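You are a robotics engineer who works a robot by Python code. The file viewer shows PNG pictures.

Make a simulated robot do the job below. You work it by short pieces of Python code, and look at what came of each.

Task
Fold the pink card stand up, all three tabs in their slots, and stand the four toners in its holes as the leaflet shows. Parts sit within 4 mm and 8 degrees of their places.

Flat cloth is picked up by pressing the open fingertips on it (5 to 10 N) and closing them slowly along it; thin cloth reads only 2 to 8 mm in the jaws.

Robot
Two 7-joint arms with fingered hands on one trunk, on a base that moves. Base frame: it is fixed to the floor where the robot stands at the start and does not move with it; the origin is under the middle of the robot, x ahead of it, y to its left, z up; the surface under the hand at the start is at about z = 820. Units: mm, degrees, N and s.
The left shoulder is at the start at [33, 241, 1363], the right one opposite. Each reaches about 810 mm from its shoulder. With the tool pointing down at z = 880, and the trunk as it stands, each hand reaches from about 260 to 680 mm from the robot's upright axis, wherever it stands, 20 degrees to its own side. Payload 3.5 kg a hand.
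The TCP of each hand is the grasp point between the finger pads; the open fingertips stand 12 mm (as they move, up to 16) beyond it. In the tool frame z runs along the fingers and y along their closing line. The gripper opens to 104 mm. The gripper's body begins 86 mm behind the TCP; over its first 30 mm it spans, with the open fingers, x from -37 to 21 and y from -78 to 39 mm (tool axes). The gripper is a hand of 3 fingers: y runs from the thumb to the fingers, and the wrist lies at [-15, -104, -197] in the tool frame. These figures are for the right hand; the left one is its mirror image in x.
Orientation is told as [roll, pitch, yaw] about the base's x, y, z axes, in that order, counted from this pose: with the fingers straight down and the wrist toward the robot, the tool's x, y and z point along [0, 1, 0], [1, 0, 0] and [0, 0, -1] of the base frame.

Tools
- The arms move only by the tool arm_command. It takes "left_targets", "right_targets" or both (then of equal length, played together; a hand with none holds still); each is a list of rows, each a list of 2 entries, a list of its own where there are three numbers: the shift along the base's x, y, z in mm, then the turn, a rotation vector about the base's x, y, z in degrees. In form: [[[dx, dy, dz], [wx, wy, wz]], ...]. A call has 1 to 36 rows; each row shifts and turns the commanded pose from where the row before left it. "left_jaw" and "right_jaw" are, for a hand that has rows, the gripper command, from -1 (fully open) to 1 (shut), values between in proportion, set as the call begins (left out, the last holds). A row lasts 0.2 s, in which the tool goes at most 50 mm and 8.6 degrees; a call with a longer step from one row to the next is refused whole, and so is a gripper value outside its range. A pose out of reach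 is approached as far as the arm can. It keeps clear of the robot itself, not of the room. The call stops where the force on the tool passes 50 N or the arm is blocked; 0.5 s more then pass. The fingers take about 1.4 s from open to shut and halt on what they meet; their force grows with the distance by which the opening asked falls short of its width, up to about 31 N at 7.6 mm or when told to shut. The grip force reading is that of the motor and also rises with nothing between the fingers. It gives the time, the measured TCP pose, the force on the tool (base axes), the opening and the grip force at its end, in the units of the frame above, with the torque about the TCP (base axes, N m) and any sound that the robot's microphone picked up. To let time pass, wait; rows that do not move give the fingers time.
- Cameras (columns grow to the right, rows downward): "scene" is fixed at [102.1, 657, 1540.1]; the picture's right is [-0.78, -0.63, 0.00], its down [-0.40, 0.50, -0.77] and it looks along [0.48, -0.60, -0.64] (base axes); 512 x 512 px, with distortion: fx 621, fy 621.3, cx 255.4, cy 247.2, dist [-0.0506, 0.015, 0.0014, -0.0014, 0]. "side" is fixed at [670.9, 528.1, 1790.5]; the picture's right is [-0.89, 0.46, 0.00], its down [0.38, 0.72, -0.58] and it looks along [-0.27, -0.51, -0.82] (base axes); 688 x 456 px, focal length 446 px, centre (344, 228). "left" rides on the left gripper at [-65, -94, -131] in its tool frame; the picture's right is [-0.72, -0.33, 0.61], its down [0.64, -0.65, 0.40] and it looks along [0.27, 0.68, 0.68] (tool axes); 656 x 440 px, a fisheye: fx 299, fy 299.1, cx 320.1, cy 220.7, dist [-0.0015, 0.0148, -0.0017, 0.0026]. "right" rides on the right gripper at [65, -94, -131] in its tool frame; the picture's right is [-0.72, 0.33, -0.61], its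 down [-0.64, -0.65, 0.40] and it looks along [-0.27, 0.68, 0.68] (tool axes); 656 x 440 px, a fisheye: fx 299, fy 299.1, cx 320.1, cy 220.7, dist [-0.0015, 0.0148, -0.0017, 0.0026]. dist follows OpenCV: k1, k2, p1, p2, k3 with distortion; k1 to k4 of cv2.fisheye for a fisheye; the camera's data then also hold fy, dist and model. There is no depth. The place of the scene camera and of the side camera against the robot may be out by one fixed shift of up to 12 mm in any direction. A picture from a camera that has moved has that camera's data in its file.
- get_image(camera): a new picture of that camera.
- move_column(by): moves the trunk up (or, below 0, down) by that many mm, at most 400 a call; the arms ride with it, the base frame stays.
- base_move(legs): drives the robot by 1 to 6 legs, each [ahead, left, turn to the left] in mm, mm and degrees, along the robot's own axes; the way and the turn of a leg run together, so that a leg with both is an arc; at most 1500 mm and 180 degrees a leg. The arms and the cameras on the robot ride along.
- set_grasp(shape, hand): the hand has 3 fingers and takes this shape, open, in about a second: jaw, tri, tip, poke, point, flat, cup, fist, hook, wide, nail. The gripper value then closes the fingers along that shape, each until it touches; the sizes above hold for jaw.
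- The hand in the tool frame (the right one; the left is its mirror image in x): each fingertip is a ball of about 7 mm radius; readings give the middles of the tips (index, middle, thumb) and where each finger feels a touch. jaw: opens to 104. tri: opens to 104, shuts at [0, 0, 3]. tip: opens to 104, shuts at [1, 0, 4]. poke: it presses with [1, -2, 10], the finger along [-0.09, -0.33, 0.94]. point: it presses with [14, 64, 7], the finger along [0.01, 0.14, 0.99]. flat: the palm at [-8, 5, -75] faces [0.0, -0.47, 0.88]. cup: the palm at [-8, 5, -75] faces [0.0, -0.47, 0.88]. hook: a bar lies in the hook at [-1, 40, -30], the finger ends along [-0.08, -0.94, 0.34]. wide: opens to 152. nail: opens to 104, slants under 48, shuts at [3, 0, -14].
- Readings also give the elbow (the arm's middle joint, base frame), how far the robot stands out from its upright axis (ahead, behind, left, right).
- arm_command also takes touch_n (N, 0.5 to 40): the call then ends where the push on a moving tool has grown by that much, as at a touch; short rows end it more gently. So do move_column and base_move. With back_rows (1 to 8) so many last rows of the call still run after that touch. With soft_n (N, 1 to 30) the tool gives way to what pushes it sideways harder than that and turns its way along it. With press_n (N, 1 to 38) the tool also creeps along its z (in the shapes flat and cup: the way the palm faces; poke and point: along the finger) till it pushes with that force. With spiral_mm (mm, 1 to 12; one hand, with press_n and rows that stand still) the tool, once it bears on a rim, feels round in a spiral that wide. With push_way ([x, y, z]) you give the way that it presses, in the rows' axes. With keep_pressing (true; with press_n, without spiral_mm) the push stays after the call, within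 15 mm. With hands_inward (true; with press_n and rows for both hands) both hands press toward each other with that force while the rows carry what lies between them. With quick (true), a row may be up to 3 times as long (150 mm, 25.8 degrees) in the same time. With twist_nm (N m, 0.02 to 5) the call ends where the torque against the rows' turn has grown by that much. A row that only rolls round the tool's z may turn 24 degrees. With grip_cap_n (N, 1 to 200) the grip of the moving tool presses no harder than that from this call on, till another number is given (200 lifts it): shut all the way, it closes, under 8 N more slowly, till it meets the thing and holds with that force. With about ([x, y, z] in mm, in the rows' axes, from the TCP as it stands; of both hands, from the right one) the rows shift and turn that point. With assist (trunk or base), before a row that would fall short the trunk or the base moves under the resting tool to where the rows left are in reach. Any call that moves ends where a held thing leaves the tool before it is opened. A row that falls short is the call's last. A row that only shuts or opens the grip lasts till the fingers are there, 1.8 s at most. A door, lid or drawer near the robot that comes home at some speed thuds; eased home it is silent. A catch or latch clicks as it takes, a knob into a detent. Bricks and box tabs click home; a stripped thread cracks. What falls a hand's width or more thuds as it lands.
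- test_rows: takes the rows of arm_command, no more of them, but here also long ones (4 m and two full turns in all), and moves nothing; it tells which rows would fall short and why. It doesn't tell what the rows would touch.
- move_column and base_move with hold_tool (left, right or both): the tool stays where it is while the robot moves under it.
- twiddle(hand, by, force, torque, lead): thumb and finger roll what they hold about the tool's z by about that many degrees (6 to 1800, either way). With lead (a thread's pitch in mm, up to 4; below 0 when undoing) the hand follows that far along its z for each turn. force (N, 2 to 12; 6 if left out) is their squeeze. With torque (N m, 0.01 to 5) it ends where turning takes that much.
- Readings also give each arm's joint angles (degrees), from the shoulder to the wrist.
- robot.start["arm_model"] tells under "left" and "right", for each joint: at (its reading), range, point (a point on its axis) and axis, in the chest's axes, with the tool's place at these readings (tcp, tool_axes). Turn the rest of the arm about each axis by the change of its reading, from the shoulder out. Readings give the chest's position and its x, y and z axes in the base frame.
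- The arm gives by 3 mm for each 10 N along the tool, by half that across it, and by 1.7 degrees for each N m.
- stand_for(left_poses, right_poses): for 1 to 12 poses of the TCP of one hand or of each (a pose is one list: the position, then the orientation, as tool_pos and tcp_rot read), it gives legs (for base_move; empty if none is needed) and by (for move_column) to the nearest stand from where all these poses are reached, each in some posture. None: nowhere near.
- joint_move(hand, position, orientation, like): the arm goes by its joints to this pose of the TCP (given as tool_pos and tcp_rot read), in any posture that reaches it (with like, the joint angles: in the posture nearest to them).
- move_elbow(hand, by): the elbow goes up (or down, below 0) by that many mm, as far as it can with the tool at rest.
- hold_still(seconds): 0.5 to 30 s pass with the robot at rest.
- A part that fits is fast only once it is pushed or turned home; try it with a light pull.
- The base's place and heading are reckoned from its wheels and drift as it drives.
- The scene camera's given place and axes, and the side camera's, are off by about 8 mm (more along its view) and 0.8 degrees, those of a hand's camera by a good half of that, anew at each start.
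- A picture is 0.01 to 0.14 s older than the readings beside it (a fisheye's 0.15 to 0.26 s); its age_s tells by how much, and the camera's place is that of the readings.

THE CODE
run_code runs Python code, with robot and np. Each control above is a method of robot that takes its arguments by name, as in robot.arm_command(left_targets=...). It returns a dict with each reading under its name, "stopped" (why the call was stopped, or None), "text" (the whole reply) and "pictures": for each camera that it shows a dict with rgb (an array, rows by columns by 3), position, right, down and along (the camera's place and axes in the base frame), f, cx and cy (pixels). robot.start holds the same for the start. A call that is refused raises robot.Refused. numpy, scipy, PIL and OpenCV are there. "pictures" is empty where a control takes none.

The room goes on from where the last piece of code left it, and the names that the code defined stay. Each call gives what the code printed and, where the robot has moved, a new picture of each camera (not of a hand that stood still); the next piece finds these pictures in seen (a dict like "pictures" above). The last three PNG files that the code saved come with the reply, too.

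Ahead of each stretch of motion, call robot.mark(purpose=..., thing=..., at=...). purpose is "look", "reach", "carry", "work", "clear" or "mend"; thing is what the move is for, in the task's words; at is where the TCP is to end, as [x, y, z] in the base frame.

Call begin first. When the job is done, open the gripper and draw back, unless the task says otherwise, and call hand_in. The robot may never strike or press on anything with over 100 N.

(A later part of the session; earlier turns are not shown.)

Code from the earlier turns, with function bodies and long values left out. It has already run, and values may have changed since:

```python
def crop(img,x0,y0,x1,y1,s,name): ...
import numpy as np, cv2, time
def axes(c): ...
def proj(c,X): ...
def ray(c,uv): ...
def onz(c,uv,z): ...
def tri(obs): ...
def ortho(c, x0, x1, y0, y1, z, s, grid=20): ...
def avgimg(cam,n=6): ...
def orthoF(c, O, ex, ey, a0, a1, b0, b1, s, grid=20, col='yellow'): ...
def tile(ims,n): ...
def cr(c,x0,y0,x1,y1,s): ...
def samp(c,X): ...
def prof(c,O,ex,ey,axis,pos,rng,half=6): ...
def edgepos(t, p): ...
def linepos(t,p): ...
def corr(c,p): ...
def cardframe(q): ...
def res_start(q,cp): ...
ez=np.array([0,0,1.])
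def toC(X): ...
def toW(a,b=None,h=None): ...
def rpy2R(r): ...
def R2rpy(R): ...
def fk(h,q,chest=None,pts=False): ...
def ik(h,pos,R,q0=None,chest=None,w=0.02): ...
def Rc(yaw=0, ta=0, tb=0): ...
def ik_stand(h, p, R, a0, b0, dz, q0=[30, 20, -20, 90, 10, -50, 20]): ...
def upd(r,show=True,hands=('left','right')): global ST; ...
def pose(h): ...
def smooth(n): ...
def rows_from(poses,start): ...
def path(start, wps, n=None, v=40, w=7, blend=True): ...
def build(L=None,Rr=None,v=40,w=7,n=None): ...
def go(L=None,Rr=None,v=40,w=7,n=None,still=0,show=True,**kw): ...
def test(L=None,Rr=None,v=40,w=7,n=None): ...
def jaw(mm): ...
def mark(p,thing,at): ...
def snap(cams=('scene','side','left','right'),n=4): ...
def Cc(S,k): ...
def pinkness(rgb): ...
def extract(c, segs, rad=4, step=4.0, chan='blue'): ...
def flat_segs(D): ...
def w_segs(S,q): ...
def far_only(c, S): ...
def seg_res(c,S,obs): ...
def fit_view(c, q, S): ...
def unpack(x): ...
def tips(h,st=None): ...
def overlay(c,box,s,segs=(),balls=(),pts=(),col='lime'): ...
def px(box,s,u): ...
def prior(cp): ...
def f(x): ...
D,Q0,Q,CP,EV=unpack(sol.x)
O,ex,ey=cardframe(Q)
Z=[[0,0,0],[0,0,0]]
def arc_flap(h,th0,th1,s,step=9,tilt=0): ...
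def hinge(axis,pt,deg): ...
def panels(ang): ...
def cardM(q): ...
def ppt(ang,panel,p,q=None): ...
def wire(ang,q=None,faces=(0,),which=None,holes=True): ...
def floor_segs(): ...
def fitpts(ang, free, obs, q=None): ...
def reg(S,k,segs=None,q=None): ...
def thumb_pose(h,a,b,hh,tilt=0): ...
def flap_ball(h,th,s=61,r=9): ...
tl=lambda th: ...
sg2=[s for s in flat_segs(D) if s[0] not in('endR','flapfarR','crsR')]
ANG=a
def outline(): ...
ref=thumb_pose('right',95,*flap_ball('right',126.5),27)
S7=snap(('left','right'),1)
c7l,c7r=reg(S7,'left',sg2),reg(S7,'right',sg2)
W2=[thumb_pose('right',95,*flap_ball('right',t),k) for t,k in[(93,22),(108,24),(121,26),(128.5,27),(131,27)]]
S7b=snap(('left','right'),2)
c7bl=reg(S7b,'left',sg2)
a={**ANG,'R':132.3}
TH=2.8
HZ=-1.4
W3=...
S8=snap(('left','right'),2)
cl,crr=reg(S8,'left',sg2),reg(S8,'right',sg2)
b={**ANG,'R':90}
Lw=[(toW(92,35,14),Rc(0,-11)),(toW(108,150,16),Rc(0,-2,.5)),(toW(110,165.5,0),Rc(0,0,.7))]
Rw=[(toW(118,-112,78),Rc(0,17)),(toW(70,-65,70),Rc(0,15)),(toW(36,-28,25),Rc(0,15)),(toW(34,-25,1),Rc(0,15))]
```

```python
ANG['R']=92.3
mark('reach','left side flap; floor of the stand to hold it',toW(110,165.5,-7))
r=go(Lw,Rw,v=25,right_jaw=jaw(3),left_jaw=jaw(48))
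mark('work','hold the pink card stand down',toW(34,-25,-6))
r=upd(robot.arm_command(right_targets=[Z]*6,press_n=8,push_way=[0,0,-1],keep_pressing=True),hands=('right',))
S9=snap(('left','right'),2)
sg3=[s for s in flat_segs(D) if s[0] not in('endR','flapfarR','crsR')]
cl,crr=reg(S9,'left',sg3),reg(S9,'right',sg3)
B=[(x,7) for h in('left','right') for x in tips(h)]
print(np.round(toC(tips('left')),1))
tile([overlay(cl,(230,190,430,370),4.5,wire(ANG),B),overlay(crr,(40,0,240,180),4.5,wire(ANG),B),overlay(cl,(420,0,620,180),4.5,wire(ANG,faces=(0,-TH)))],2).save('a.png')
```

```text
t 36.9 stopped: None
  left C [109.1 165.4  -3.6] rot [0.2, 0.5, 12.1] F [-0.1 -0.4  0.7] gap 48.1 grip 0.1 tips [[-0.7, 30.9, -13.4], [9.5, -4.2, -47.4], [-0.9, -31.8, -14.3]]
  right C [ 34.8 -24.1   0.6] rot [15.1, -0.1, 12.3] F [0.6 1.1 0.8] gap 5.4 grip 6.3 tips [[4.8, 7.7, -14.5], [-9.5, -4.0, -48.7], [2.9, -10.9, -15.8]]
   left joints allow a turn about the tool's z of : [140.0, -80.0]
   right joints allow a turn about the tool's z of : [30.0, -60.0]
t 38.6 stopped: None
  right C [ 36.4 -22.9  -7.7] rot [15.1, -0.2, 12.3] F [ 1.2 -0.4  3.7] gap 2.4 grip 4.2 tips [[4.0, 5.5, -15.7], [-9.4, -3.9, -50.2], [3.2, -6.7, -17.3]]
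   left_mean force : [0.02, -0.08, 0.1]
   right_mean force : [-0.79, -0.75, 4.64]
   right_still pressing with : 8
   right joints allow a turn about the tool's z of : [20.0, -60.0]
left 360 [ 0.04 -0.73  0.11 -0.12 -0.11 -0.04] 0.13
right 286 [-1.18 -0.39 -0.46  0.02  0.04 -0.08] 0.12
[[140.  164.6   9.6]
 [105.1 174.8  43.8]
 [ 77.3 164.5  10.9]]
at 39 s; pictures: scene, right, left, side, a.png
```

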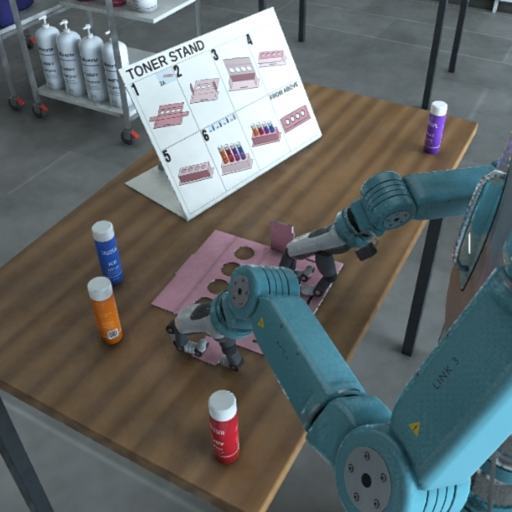

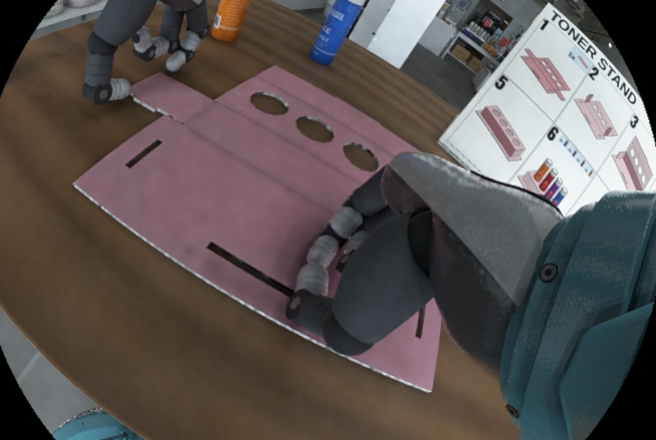

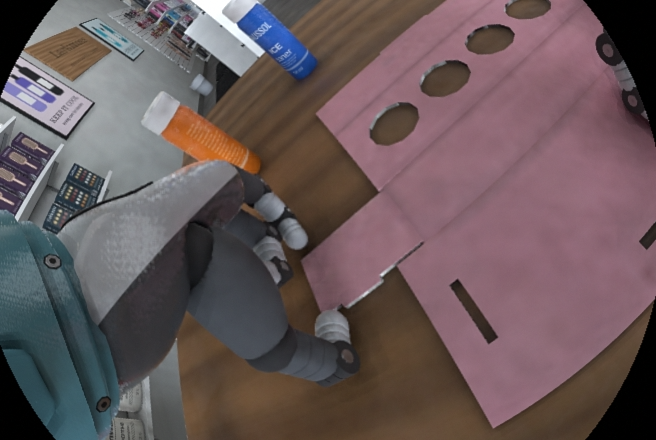

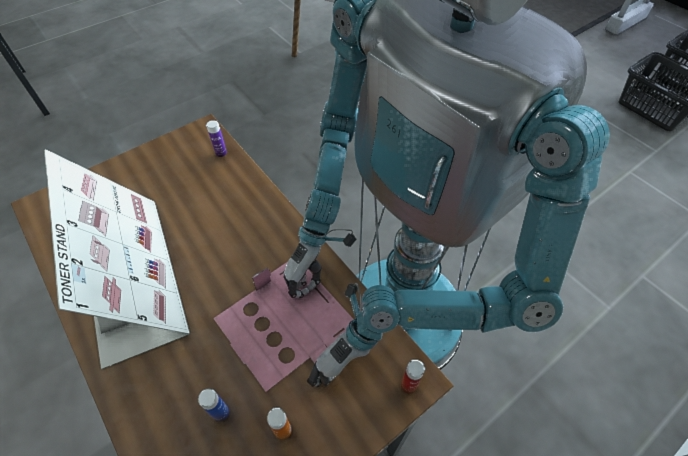

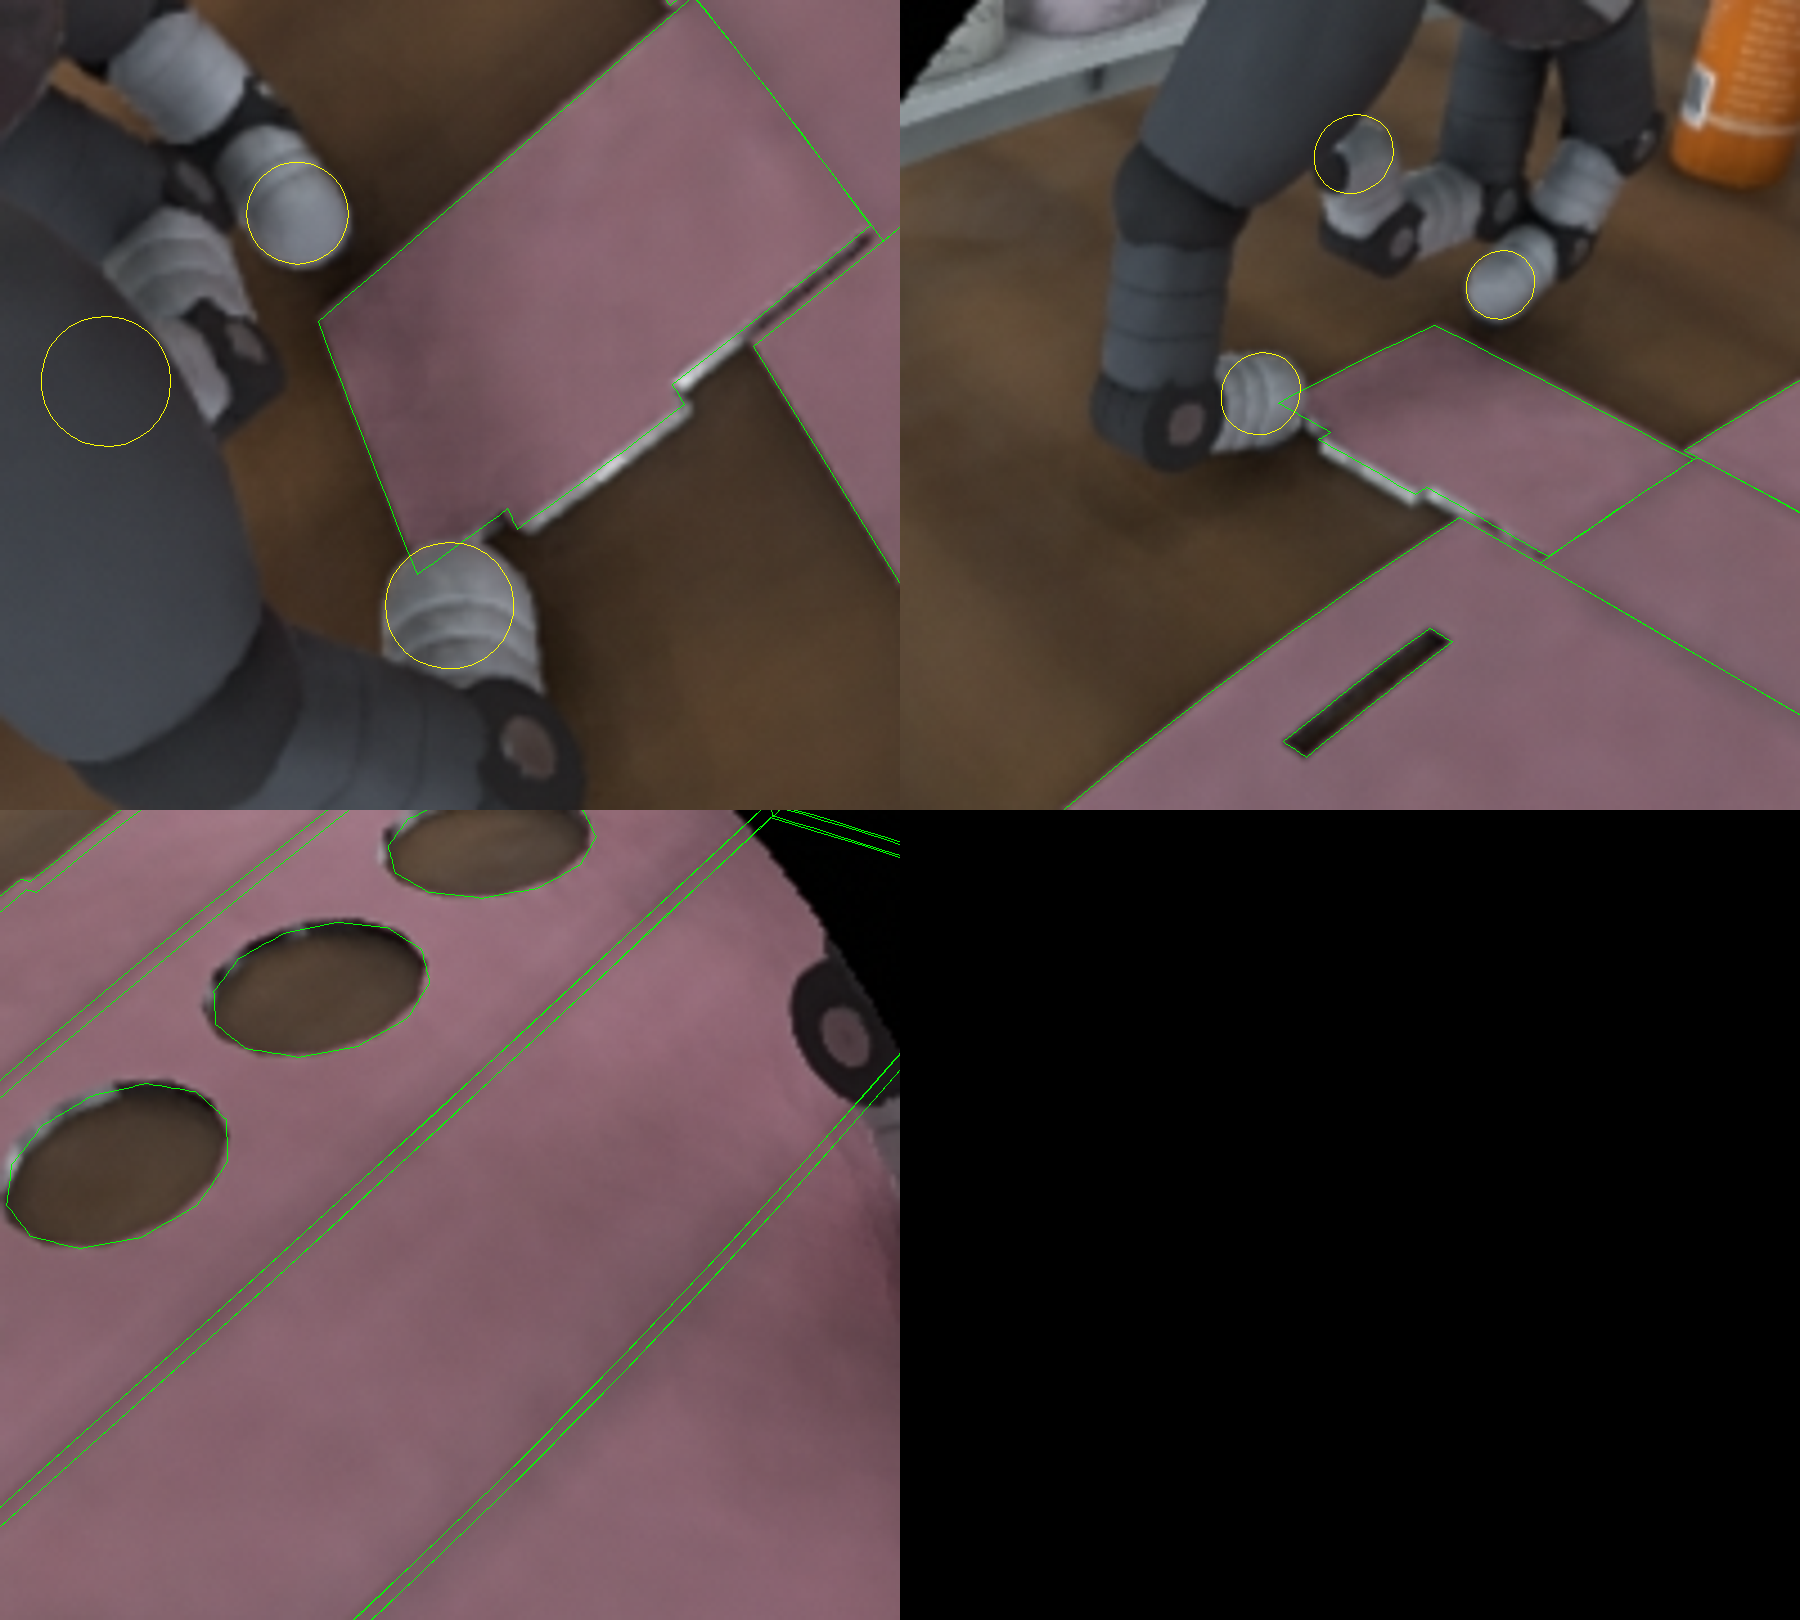

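```python
mark('work','left side flap: nails under its end',toW(110.5,165.5,-8))
r=upd(robot.arm_command(left_targets=[[[float(x) for x in 1.5*ex-3*ez],[0,0,0]]]+[Z]*6,press_n=4)); print(r['left_ft_torque'])
tch=r.get('left_touch',[None]*3)
if tch[0] is not None and tch[2] is not None:
    r=upd(robot.arm_command(left_targets=[Z]*3,left_jaw=1,grip_cap_n=5,press_n=3),hands=('left',))
S10=snap(('left','right'),1)
tile([cr(S10['left'],230,190,430,370,4.5),cr(S10['right'],40,0,240,180,4.5)],2).save('a.png')
```

```text
t 40.3 stopped: None
  left C [109.9 165.7  -8.7] rot [0.1, 0.4, 12.0] F [-1.2  0.7  3.5] gap 48.5 grip 0.1 tips [[-0.7, 30.9, -13.4], [9.5, -4.2, -47.4], [-0.9, -31.8, -14.3]]
  right C [ 36.1 -22.3  -7.5] rot [15.3, -0.5, 12.2] F [-0.2 -0.3  8.3] gap 2.6 grip 0.0 tips [[4.6, 7.1, -15.1], [-9.0, -3.8, -49.1], [3.2, -6.7, -17.3]]
   left_mean force : [-1.01, 0.23, 4.06]
   left_touch : [[-4.0, 28.3, -5.5], None, [2.8, -27.3, -6.0]]
   right_mean force : [-0.19, -0.12, 7.5]
   right_still pressing with : 8
   right_touch : [[-0.5, 8.5, -10.3], None, [-1.1, -8.3, -10.0]]
   left joints allow a turn about the tool's z of : [140.0, -80.0]
[0.01, 0.08, 0.0]
t 41.4 stopped: None
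  left C [110.4 164.6 -10.2] rot [0.1, 0.1, 12.2] F [0.  1.  3.4] gap 36.7 grip 5.2 tips [[-2.2, 24.7, -14.0], [9.1, -3.1, -48.7], [-1.1, -27.4, -14.7]]
   left_mean force : [0.92, 0.31, 2.81]
   left_touch : [[-1.3, 21.2, -7.5], None, [0.3, -22.8, -8.5]]
   right_mean force : [-0.74, -0.12, 7.94]
   right_still pressing with : 8
   right_touch : [[-0.4, 7.8, -10.4], None, [-1.1, -8.0, -9.8]]
   left joints allow a turn about the tool's z of : [140.0, -80.0]
at 41 s; pictures: scene, left, side, a.png
```

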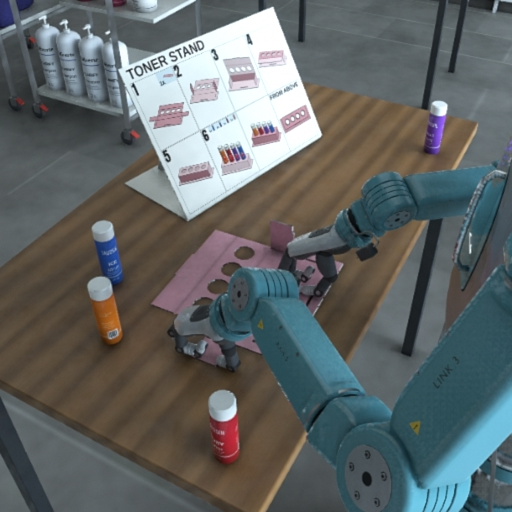

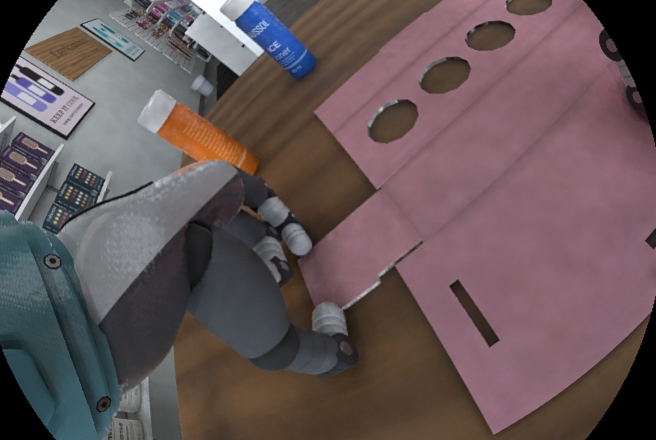

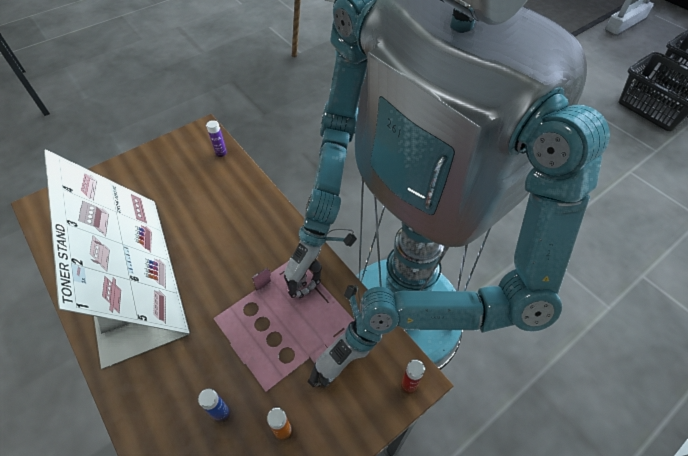

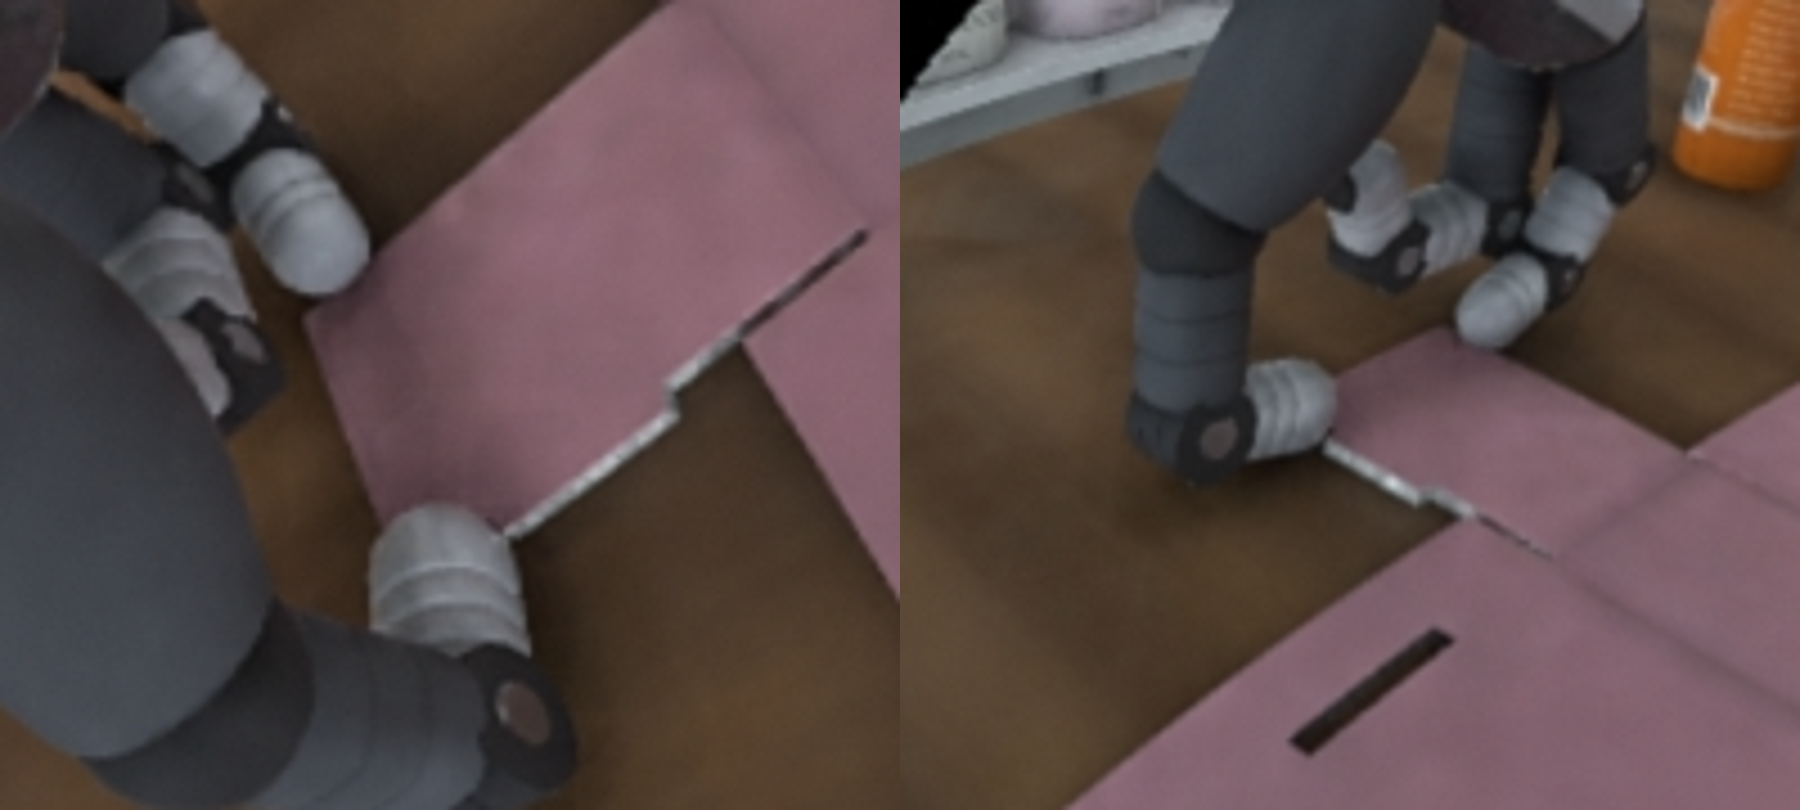

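```python
rows=arc_flap('left',0,58,60.3,7.5,tilt=-30)
t=robot.test_rows(left_targets=rows); print(t['text'])
if 'every row' in t['text']:
    mark('work','fold the left side flap up',toW(110,141,44))
    r=upd(robot.arm_command(left_targets=rows),hands=('left',))
S10=snap(('left','right'),1)
tile([cr(S10['left'],230,190,430,370,4.5),cr(S10['right'],60,0,260,180,4.5)],2).save('a.png')
```

```text
every row is in reach
left fingertips at the last pose, as now bent (base frame): [[571.0, 213.0, 875.0], [545.0, 199.0, 911.0], [520.0, 202.0, 877.0]]
t 43.4 stopped: None
  left C [110.4 142.6  42.2] rot [30.2, 0.3, 12.7] F [-0.1  0.6  0.5] gap 35.9 grip 5.0 tips [[-2.2, 24.7, -14.0], [9.4, -3.3, -56.2], [-1.1, -27.4, -14.7]]
   left_touch : [[3.2, 21.3, -7.9], None, [2.5, -20.8, -6.8]]
   right_still pressing with : 8
   right_touch : [[-0.6, 8.7, -10.2], None, [-2.4, -8.6, -9.6]]
   left joints allow a turn about the tool's z of : [140.0, -50.0]
at 43 s; pictures: scene, left, side, a.png
```

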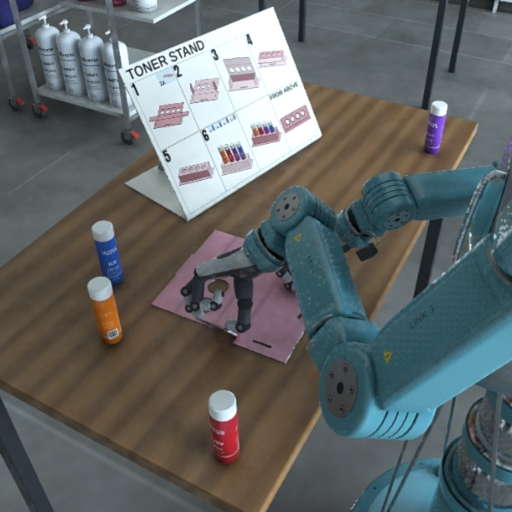

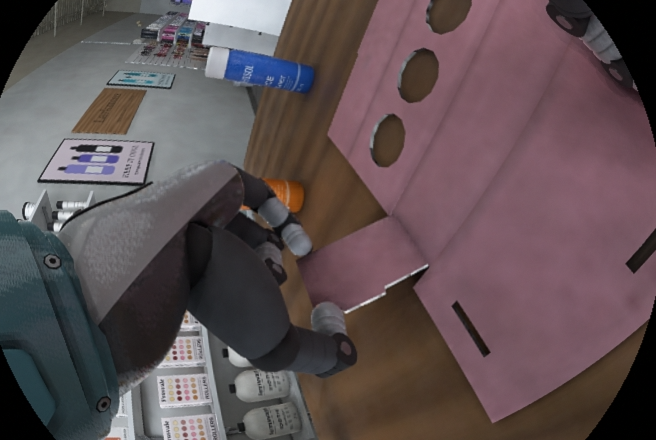

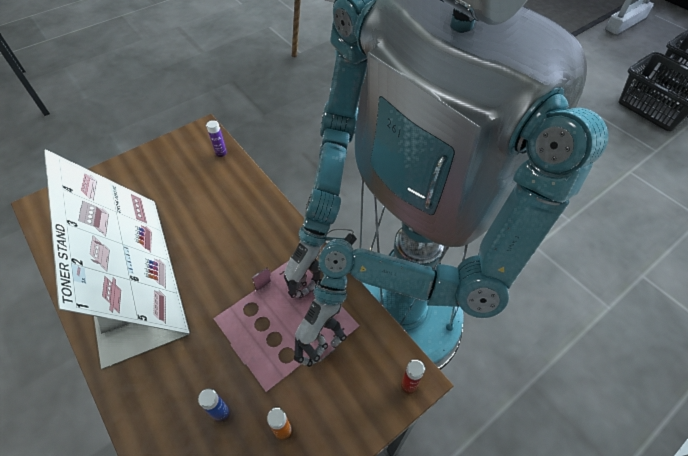

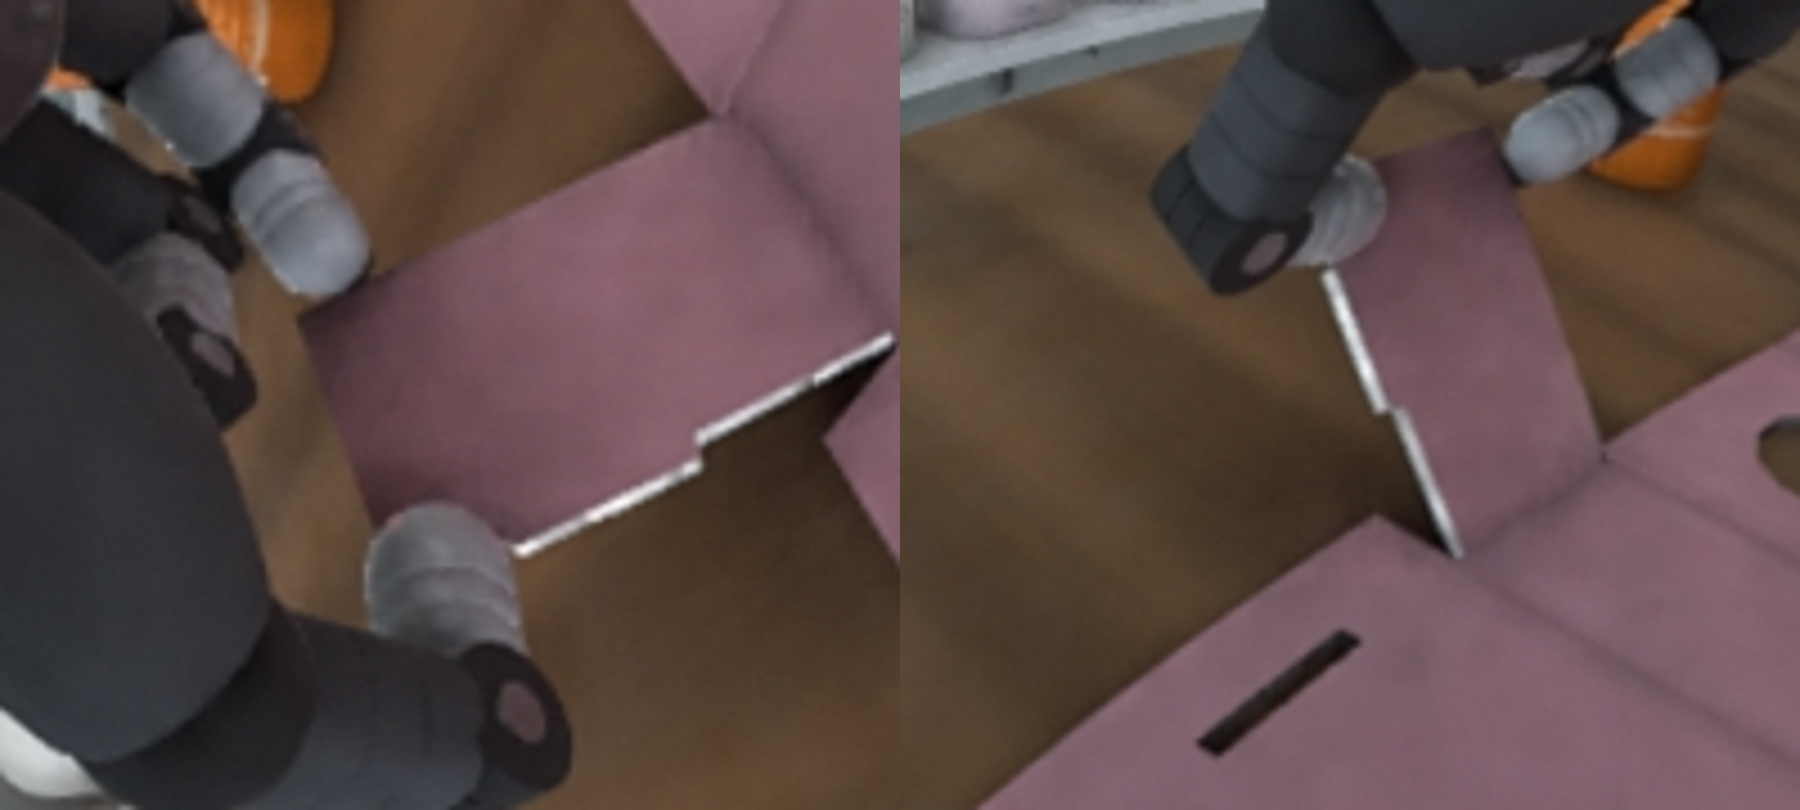

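```python
W1=path(pose('left'),[thumb_pose('left',84,160,57,-20),thumb_pose('left',92,183,42,-8),thumb_pose('left',94,185,20,0),thumb_pose('left',94,181,12,0)],v=18)
mark('reach','left side flap: thumb under its end',W1[-1][0])
r=upd(robot.arm_command(left_targets=[Z]+rows_from(W1,pose('left')),left_jaw=jaw(48),grip_cap_n=200),hands=('left',))
print(np.round(toC(tips('left')),1))
S11=snap(('left','right'),1)
sg4=[s for s in flat_segs(D) if s[0][:-1] not in('end','flapfar','crs')]
cl,crr=reg(S11,'left',sg4),reg(S11,'right',sg4); a={**ANG,'L':22}
tile([overlay(cl,(260,190,460,370),4.5,wire(a,which=['L'])),overlay(crr,(40,0,240,180),4.5,wire(a,which=['L']))],2).save('a.png')
```

```text
t 46.0 stopped: None
  left C [125.1 181.9  -2.8] rot [-0.1, 0.1, 12.2] F [ 0.5  0.4 -0.1] gap 48.1 grip 0.0 tips [[-1.0, 31.3, -12.8], [8.4, -3.9, -46.8], [0.7, -32.0, -13.6]]
   right_still pressing with : 8
   right_touch : [[-0.6, 8.9, -9.5], None, [-2.1, -7.8, -10.1]]
   left joints allow a turn about the tool's z of : [130.0, -130.0]
[[156.5 181.   10. ]
 [121.3 190.4  44. ]
 [ 93.2 182.7  10.9]]
left 252 [-1.87 -0.83 -1.51 -0.19  0.18 -0.47] 0.08
right 255 [-0.85  1.63  0.62  0.18 -0.13 -0.28] 0.1
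at 46 s; pictures: scene, left, side, a.png
```

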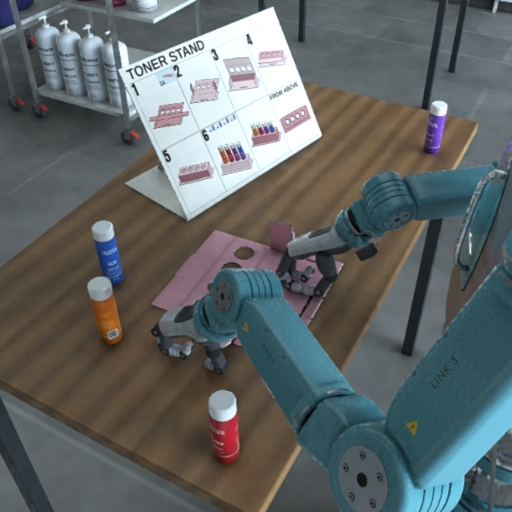

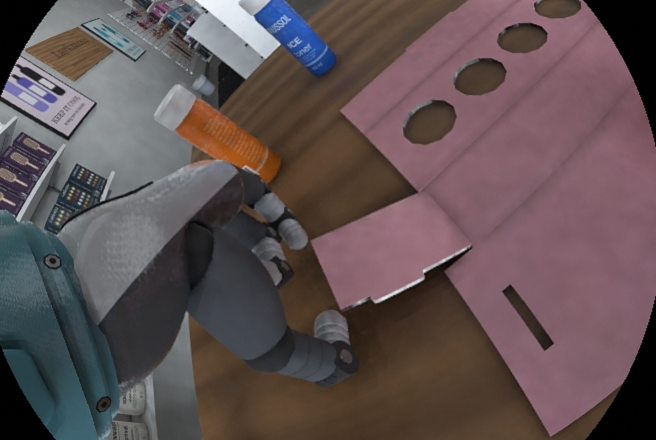

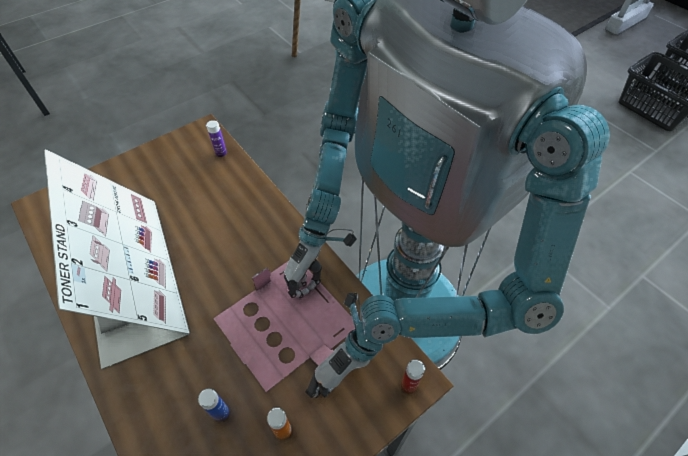

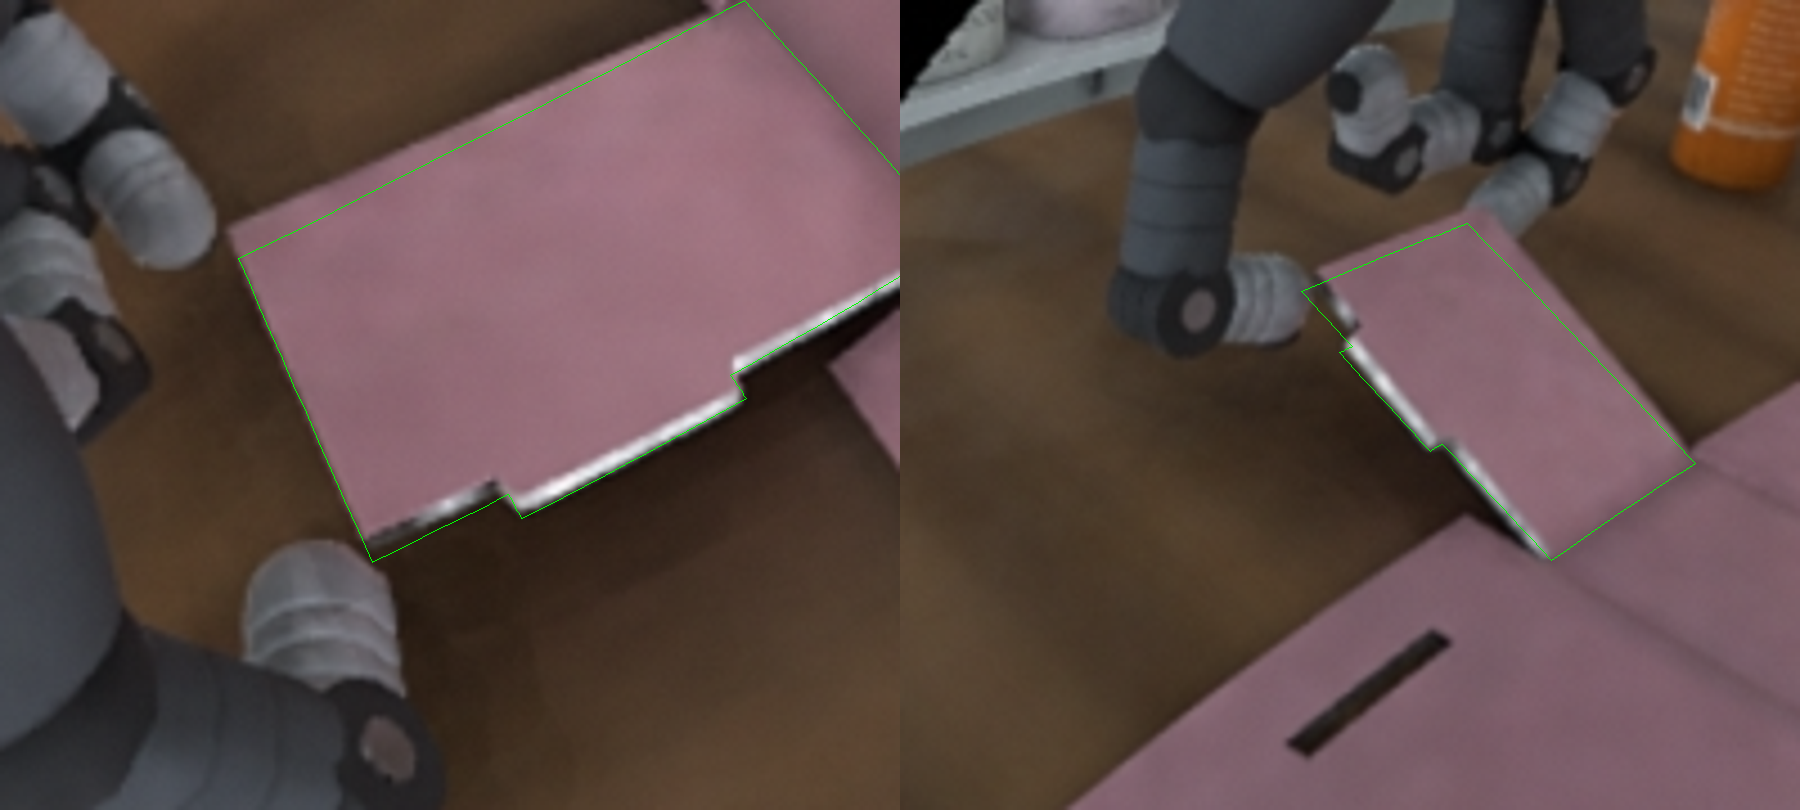

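```python
W2=[thumb_pose('left',94,172,13,0),thumb_pose('left',94,*flap_ball('left',26,61.5),0)]+[thumb_pose('left',95,*flap_ball('left',t),k) for t,k in[(36,3),(48,6),(61,10),(75,14),(89,18),(102,22),(114,25),(123,27),(128,27),(129,27)]]
mark('work','fold the left side flap up',W2[-1][0])
r=upd(robot.arm_command(left_targets=rows_from(W2,pose('left'))),hands=('left',)); print(np.round(toC(tips('left')),1))
S12=snap(('left','right'),1)
W3=[thumb_pose('left',95,*flap_ball('left',t),k) for t,k in[(122,26),(110,24),(97,21),(86,18)]]+[thumb_pose('left',95,124,66,15)]
mark('clear','left side flap',W3[-1][0])
r=upd(robot.arm_command(left_targets=rows_from(W3,pose('left'))),hands=('left',))
S13=snap(('left','right'),2)
ims=[]
for S,t in((S12,130),(S13,90)):
    cl,crr=reg(S,'left',sg4),reg(S,'right',sg4); a={**ANG,'L':t}
    ims+=[overlay(cl,(260,200,460,380),4.5,wire(a,faces=(0,-TH),which=['L'])),overlay(crr,(100,0,300,180),4.5,wire(a,faces=(0,-TH),which=['L']))]
tile(ims,2).save('a.png')
```

```text
t 48.9 stopped: None
  left C [127.1  67.7  40.3] rot [-26.8, -0.4, 12.2] F [ 0.7 -0.1  0.4] gap 48.1 grip 0.2 tips [[-1.0, 31.3, -12.8], [8.4, -3.9, -46.8], [-1.8, -31.8, -14.1]]
   left_touch : [None, None, [-6.6, -27.5, -7.2]]
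   right_still pressing with : 8
   right_touch : [[-0.6, 7.9, -10.2], None, [-2.0, -8.3, -10.0]]
   left joints allow a turn about the tool's z of : [40.0, -60.0]
[[158.4  72.6  52.4]
 [123.   96.3  78.3]
 [ 95.3  72.5  53.5]]
t 50.3 stopped: None
  left C [125.4 121.4  51.6] rot [-15.1, 0.3, 12.2] F [ 0.6  1.  -0.3] gap 48.2 grip 0.1 tips [[-1.0, 31.3, -12.8], [8.4, -3.9, -46.8], [0.3, -31.8, -14.2]]
   right_still pressing with : 8
   right_touch : [[-0.9, 7.9, -10.6], None, [-1.7, -7.5, -10.6]]
   left joints allow a turn about the tool's z of : [150.0, -90.0]
left 252 [-1.5  -0.54 -0.96 -0.45 -0.1  -0.15] 0.09
right 250 [-0.83  1.76  0.53  0.17 -0.12 -0.27] 0.09
left 327 [ 1.14  0.72 -0.09 -0.35 -0.06 -0.13] 0.07
right 262 [-0.8   1.67  0.6   0.17 -0.12 -0.27] 0.1
at 50 s; pictures: scene, left, side, a.png
```

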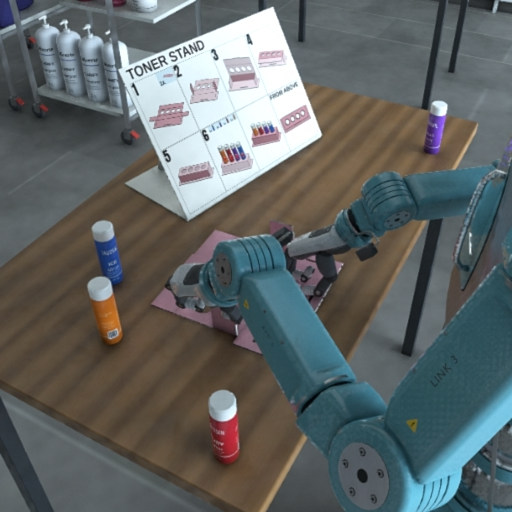

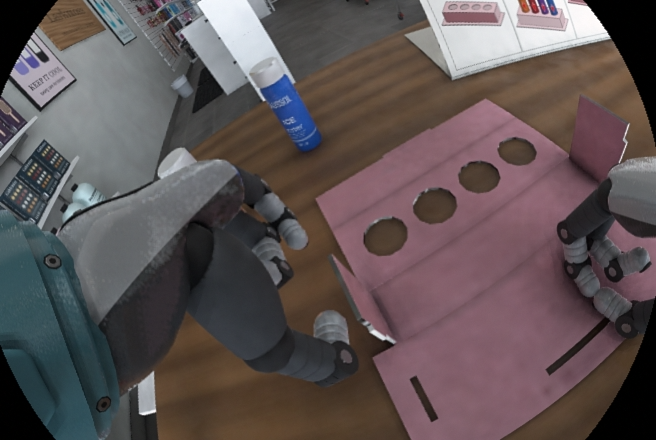

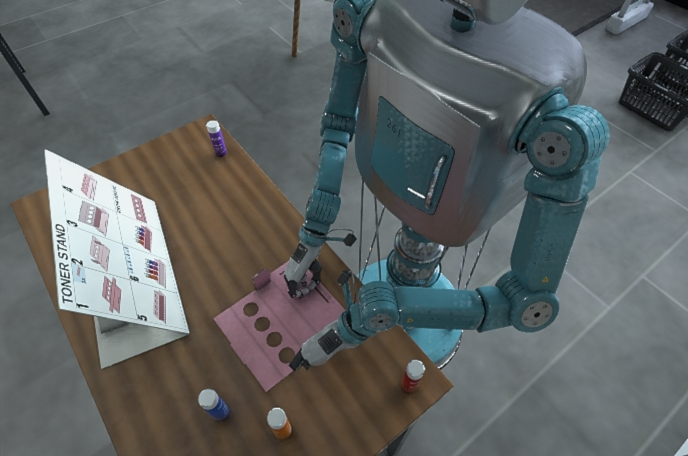

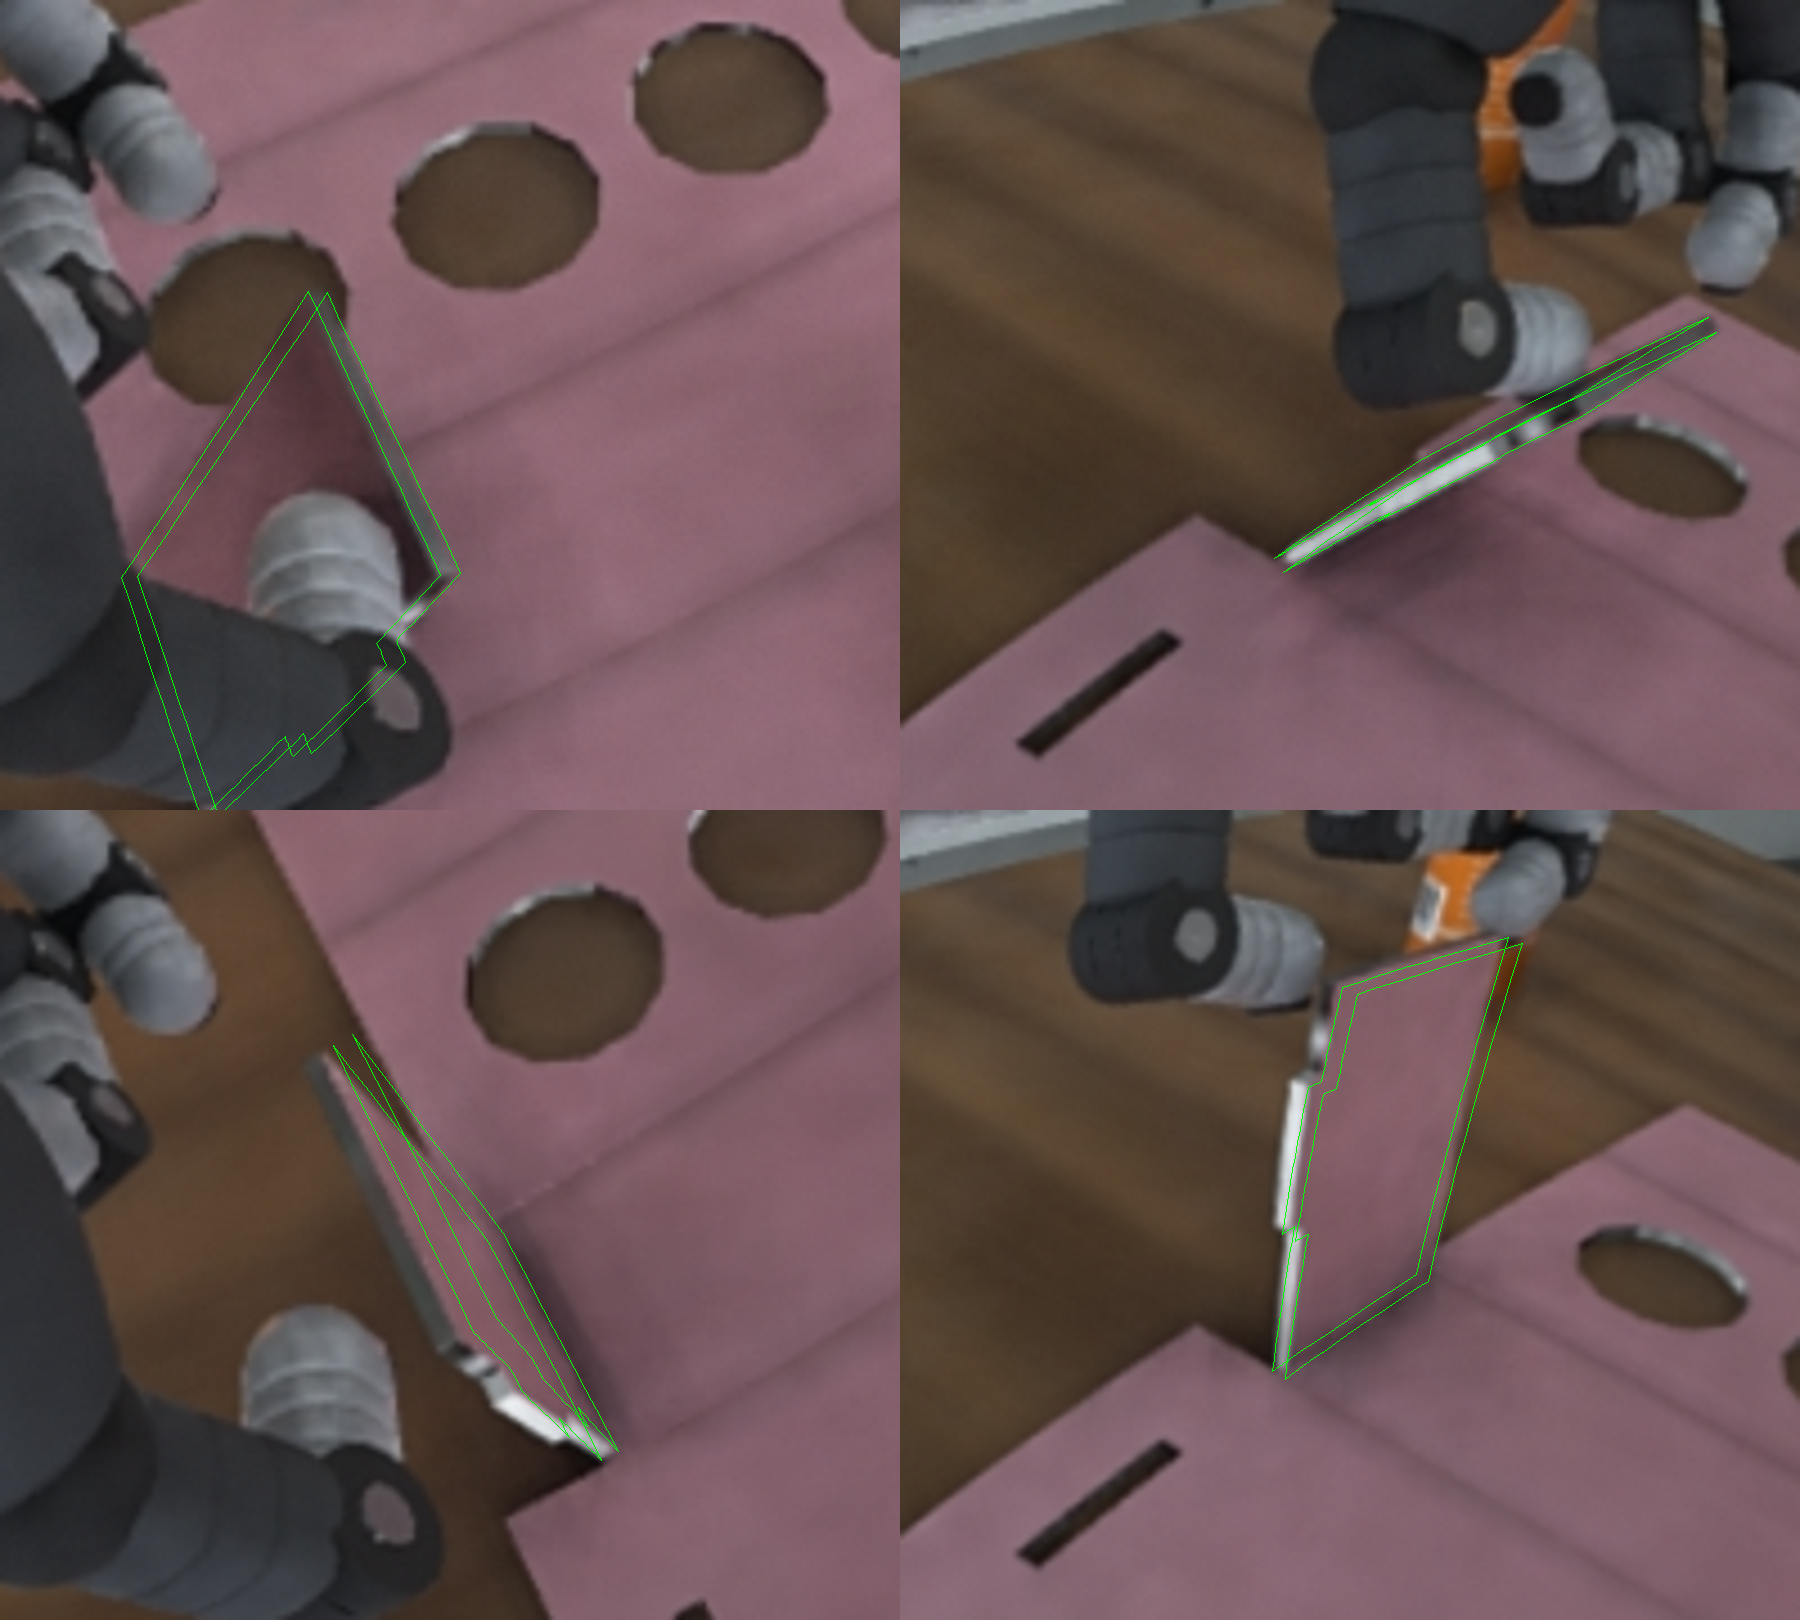

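```python
ANG['L']=86.7
cl=reg(S13,'left',sg4)
im1=overlay(cl,(550,80,650,200),7,wire({**ANG,'R':90},faces=(0,-TH),which=['R']))
SP,UP=54,31
def wall_pt(phi,s=SP,u=UP):
    t=np.radians(phi); return D['cr1']+u*np.cos(t)-s*np.sin(t),HZ+u*np.sin(t)+s*np.cos(t)
def pinch_pose(phi,b,tb):
    R=Rc(-90,0,tb); a,h=wall_pt(phi); return (toW(a,b,h)-R@np.array([-1,0,4.]),R)
b0=D['crs']+SP*np.cos(np.radians(86.7))
Lw=[(toW(124,119,92),Rc(-10,-12,1)),(toW(122,112,98),Rc(-60,-4,6)),(toW(120,b0,88),Rc(-88,0,10)),pinch_pose(0,b0,10)]
test(Lw,None,v=25,w=8)
full=build(Lw,None,25,8)['left_targets']
print(len(full))
rr=rows_from([Lw[1],Lw[-1]]+[pinch_pose(p,105.2,10-35*p/90) for p in range(10,91,10)],pose('left')); print(robot.test_rows(left_targets=rr)['text'])
im1.save('a.png')
```

```text
left 327 [ 1.14  0.72 -0.09 -0.35 -0.06 -0.13] 0.07
every row is in reach
left fingertips at the last pose, as now bent (base frame): [[568.0, 156.0, 891.0], [576.0, 194.0, 922.0], [556.0, 218.0, 891.0]]
16
every row is in reach
left fingertips at the last pose, as now bent (base frame): [[476.0, 133.0, 867.0], [464.0, 167.0, 902.0], [463.0, 195.0, 868.0]]
at 50 s; pictures: scene, side, a.png
```

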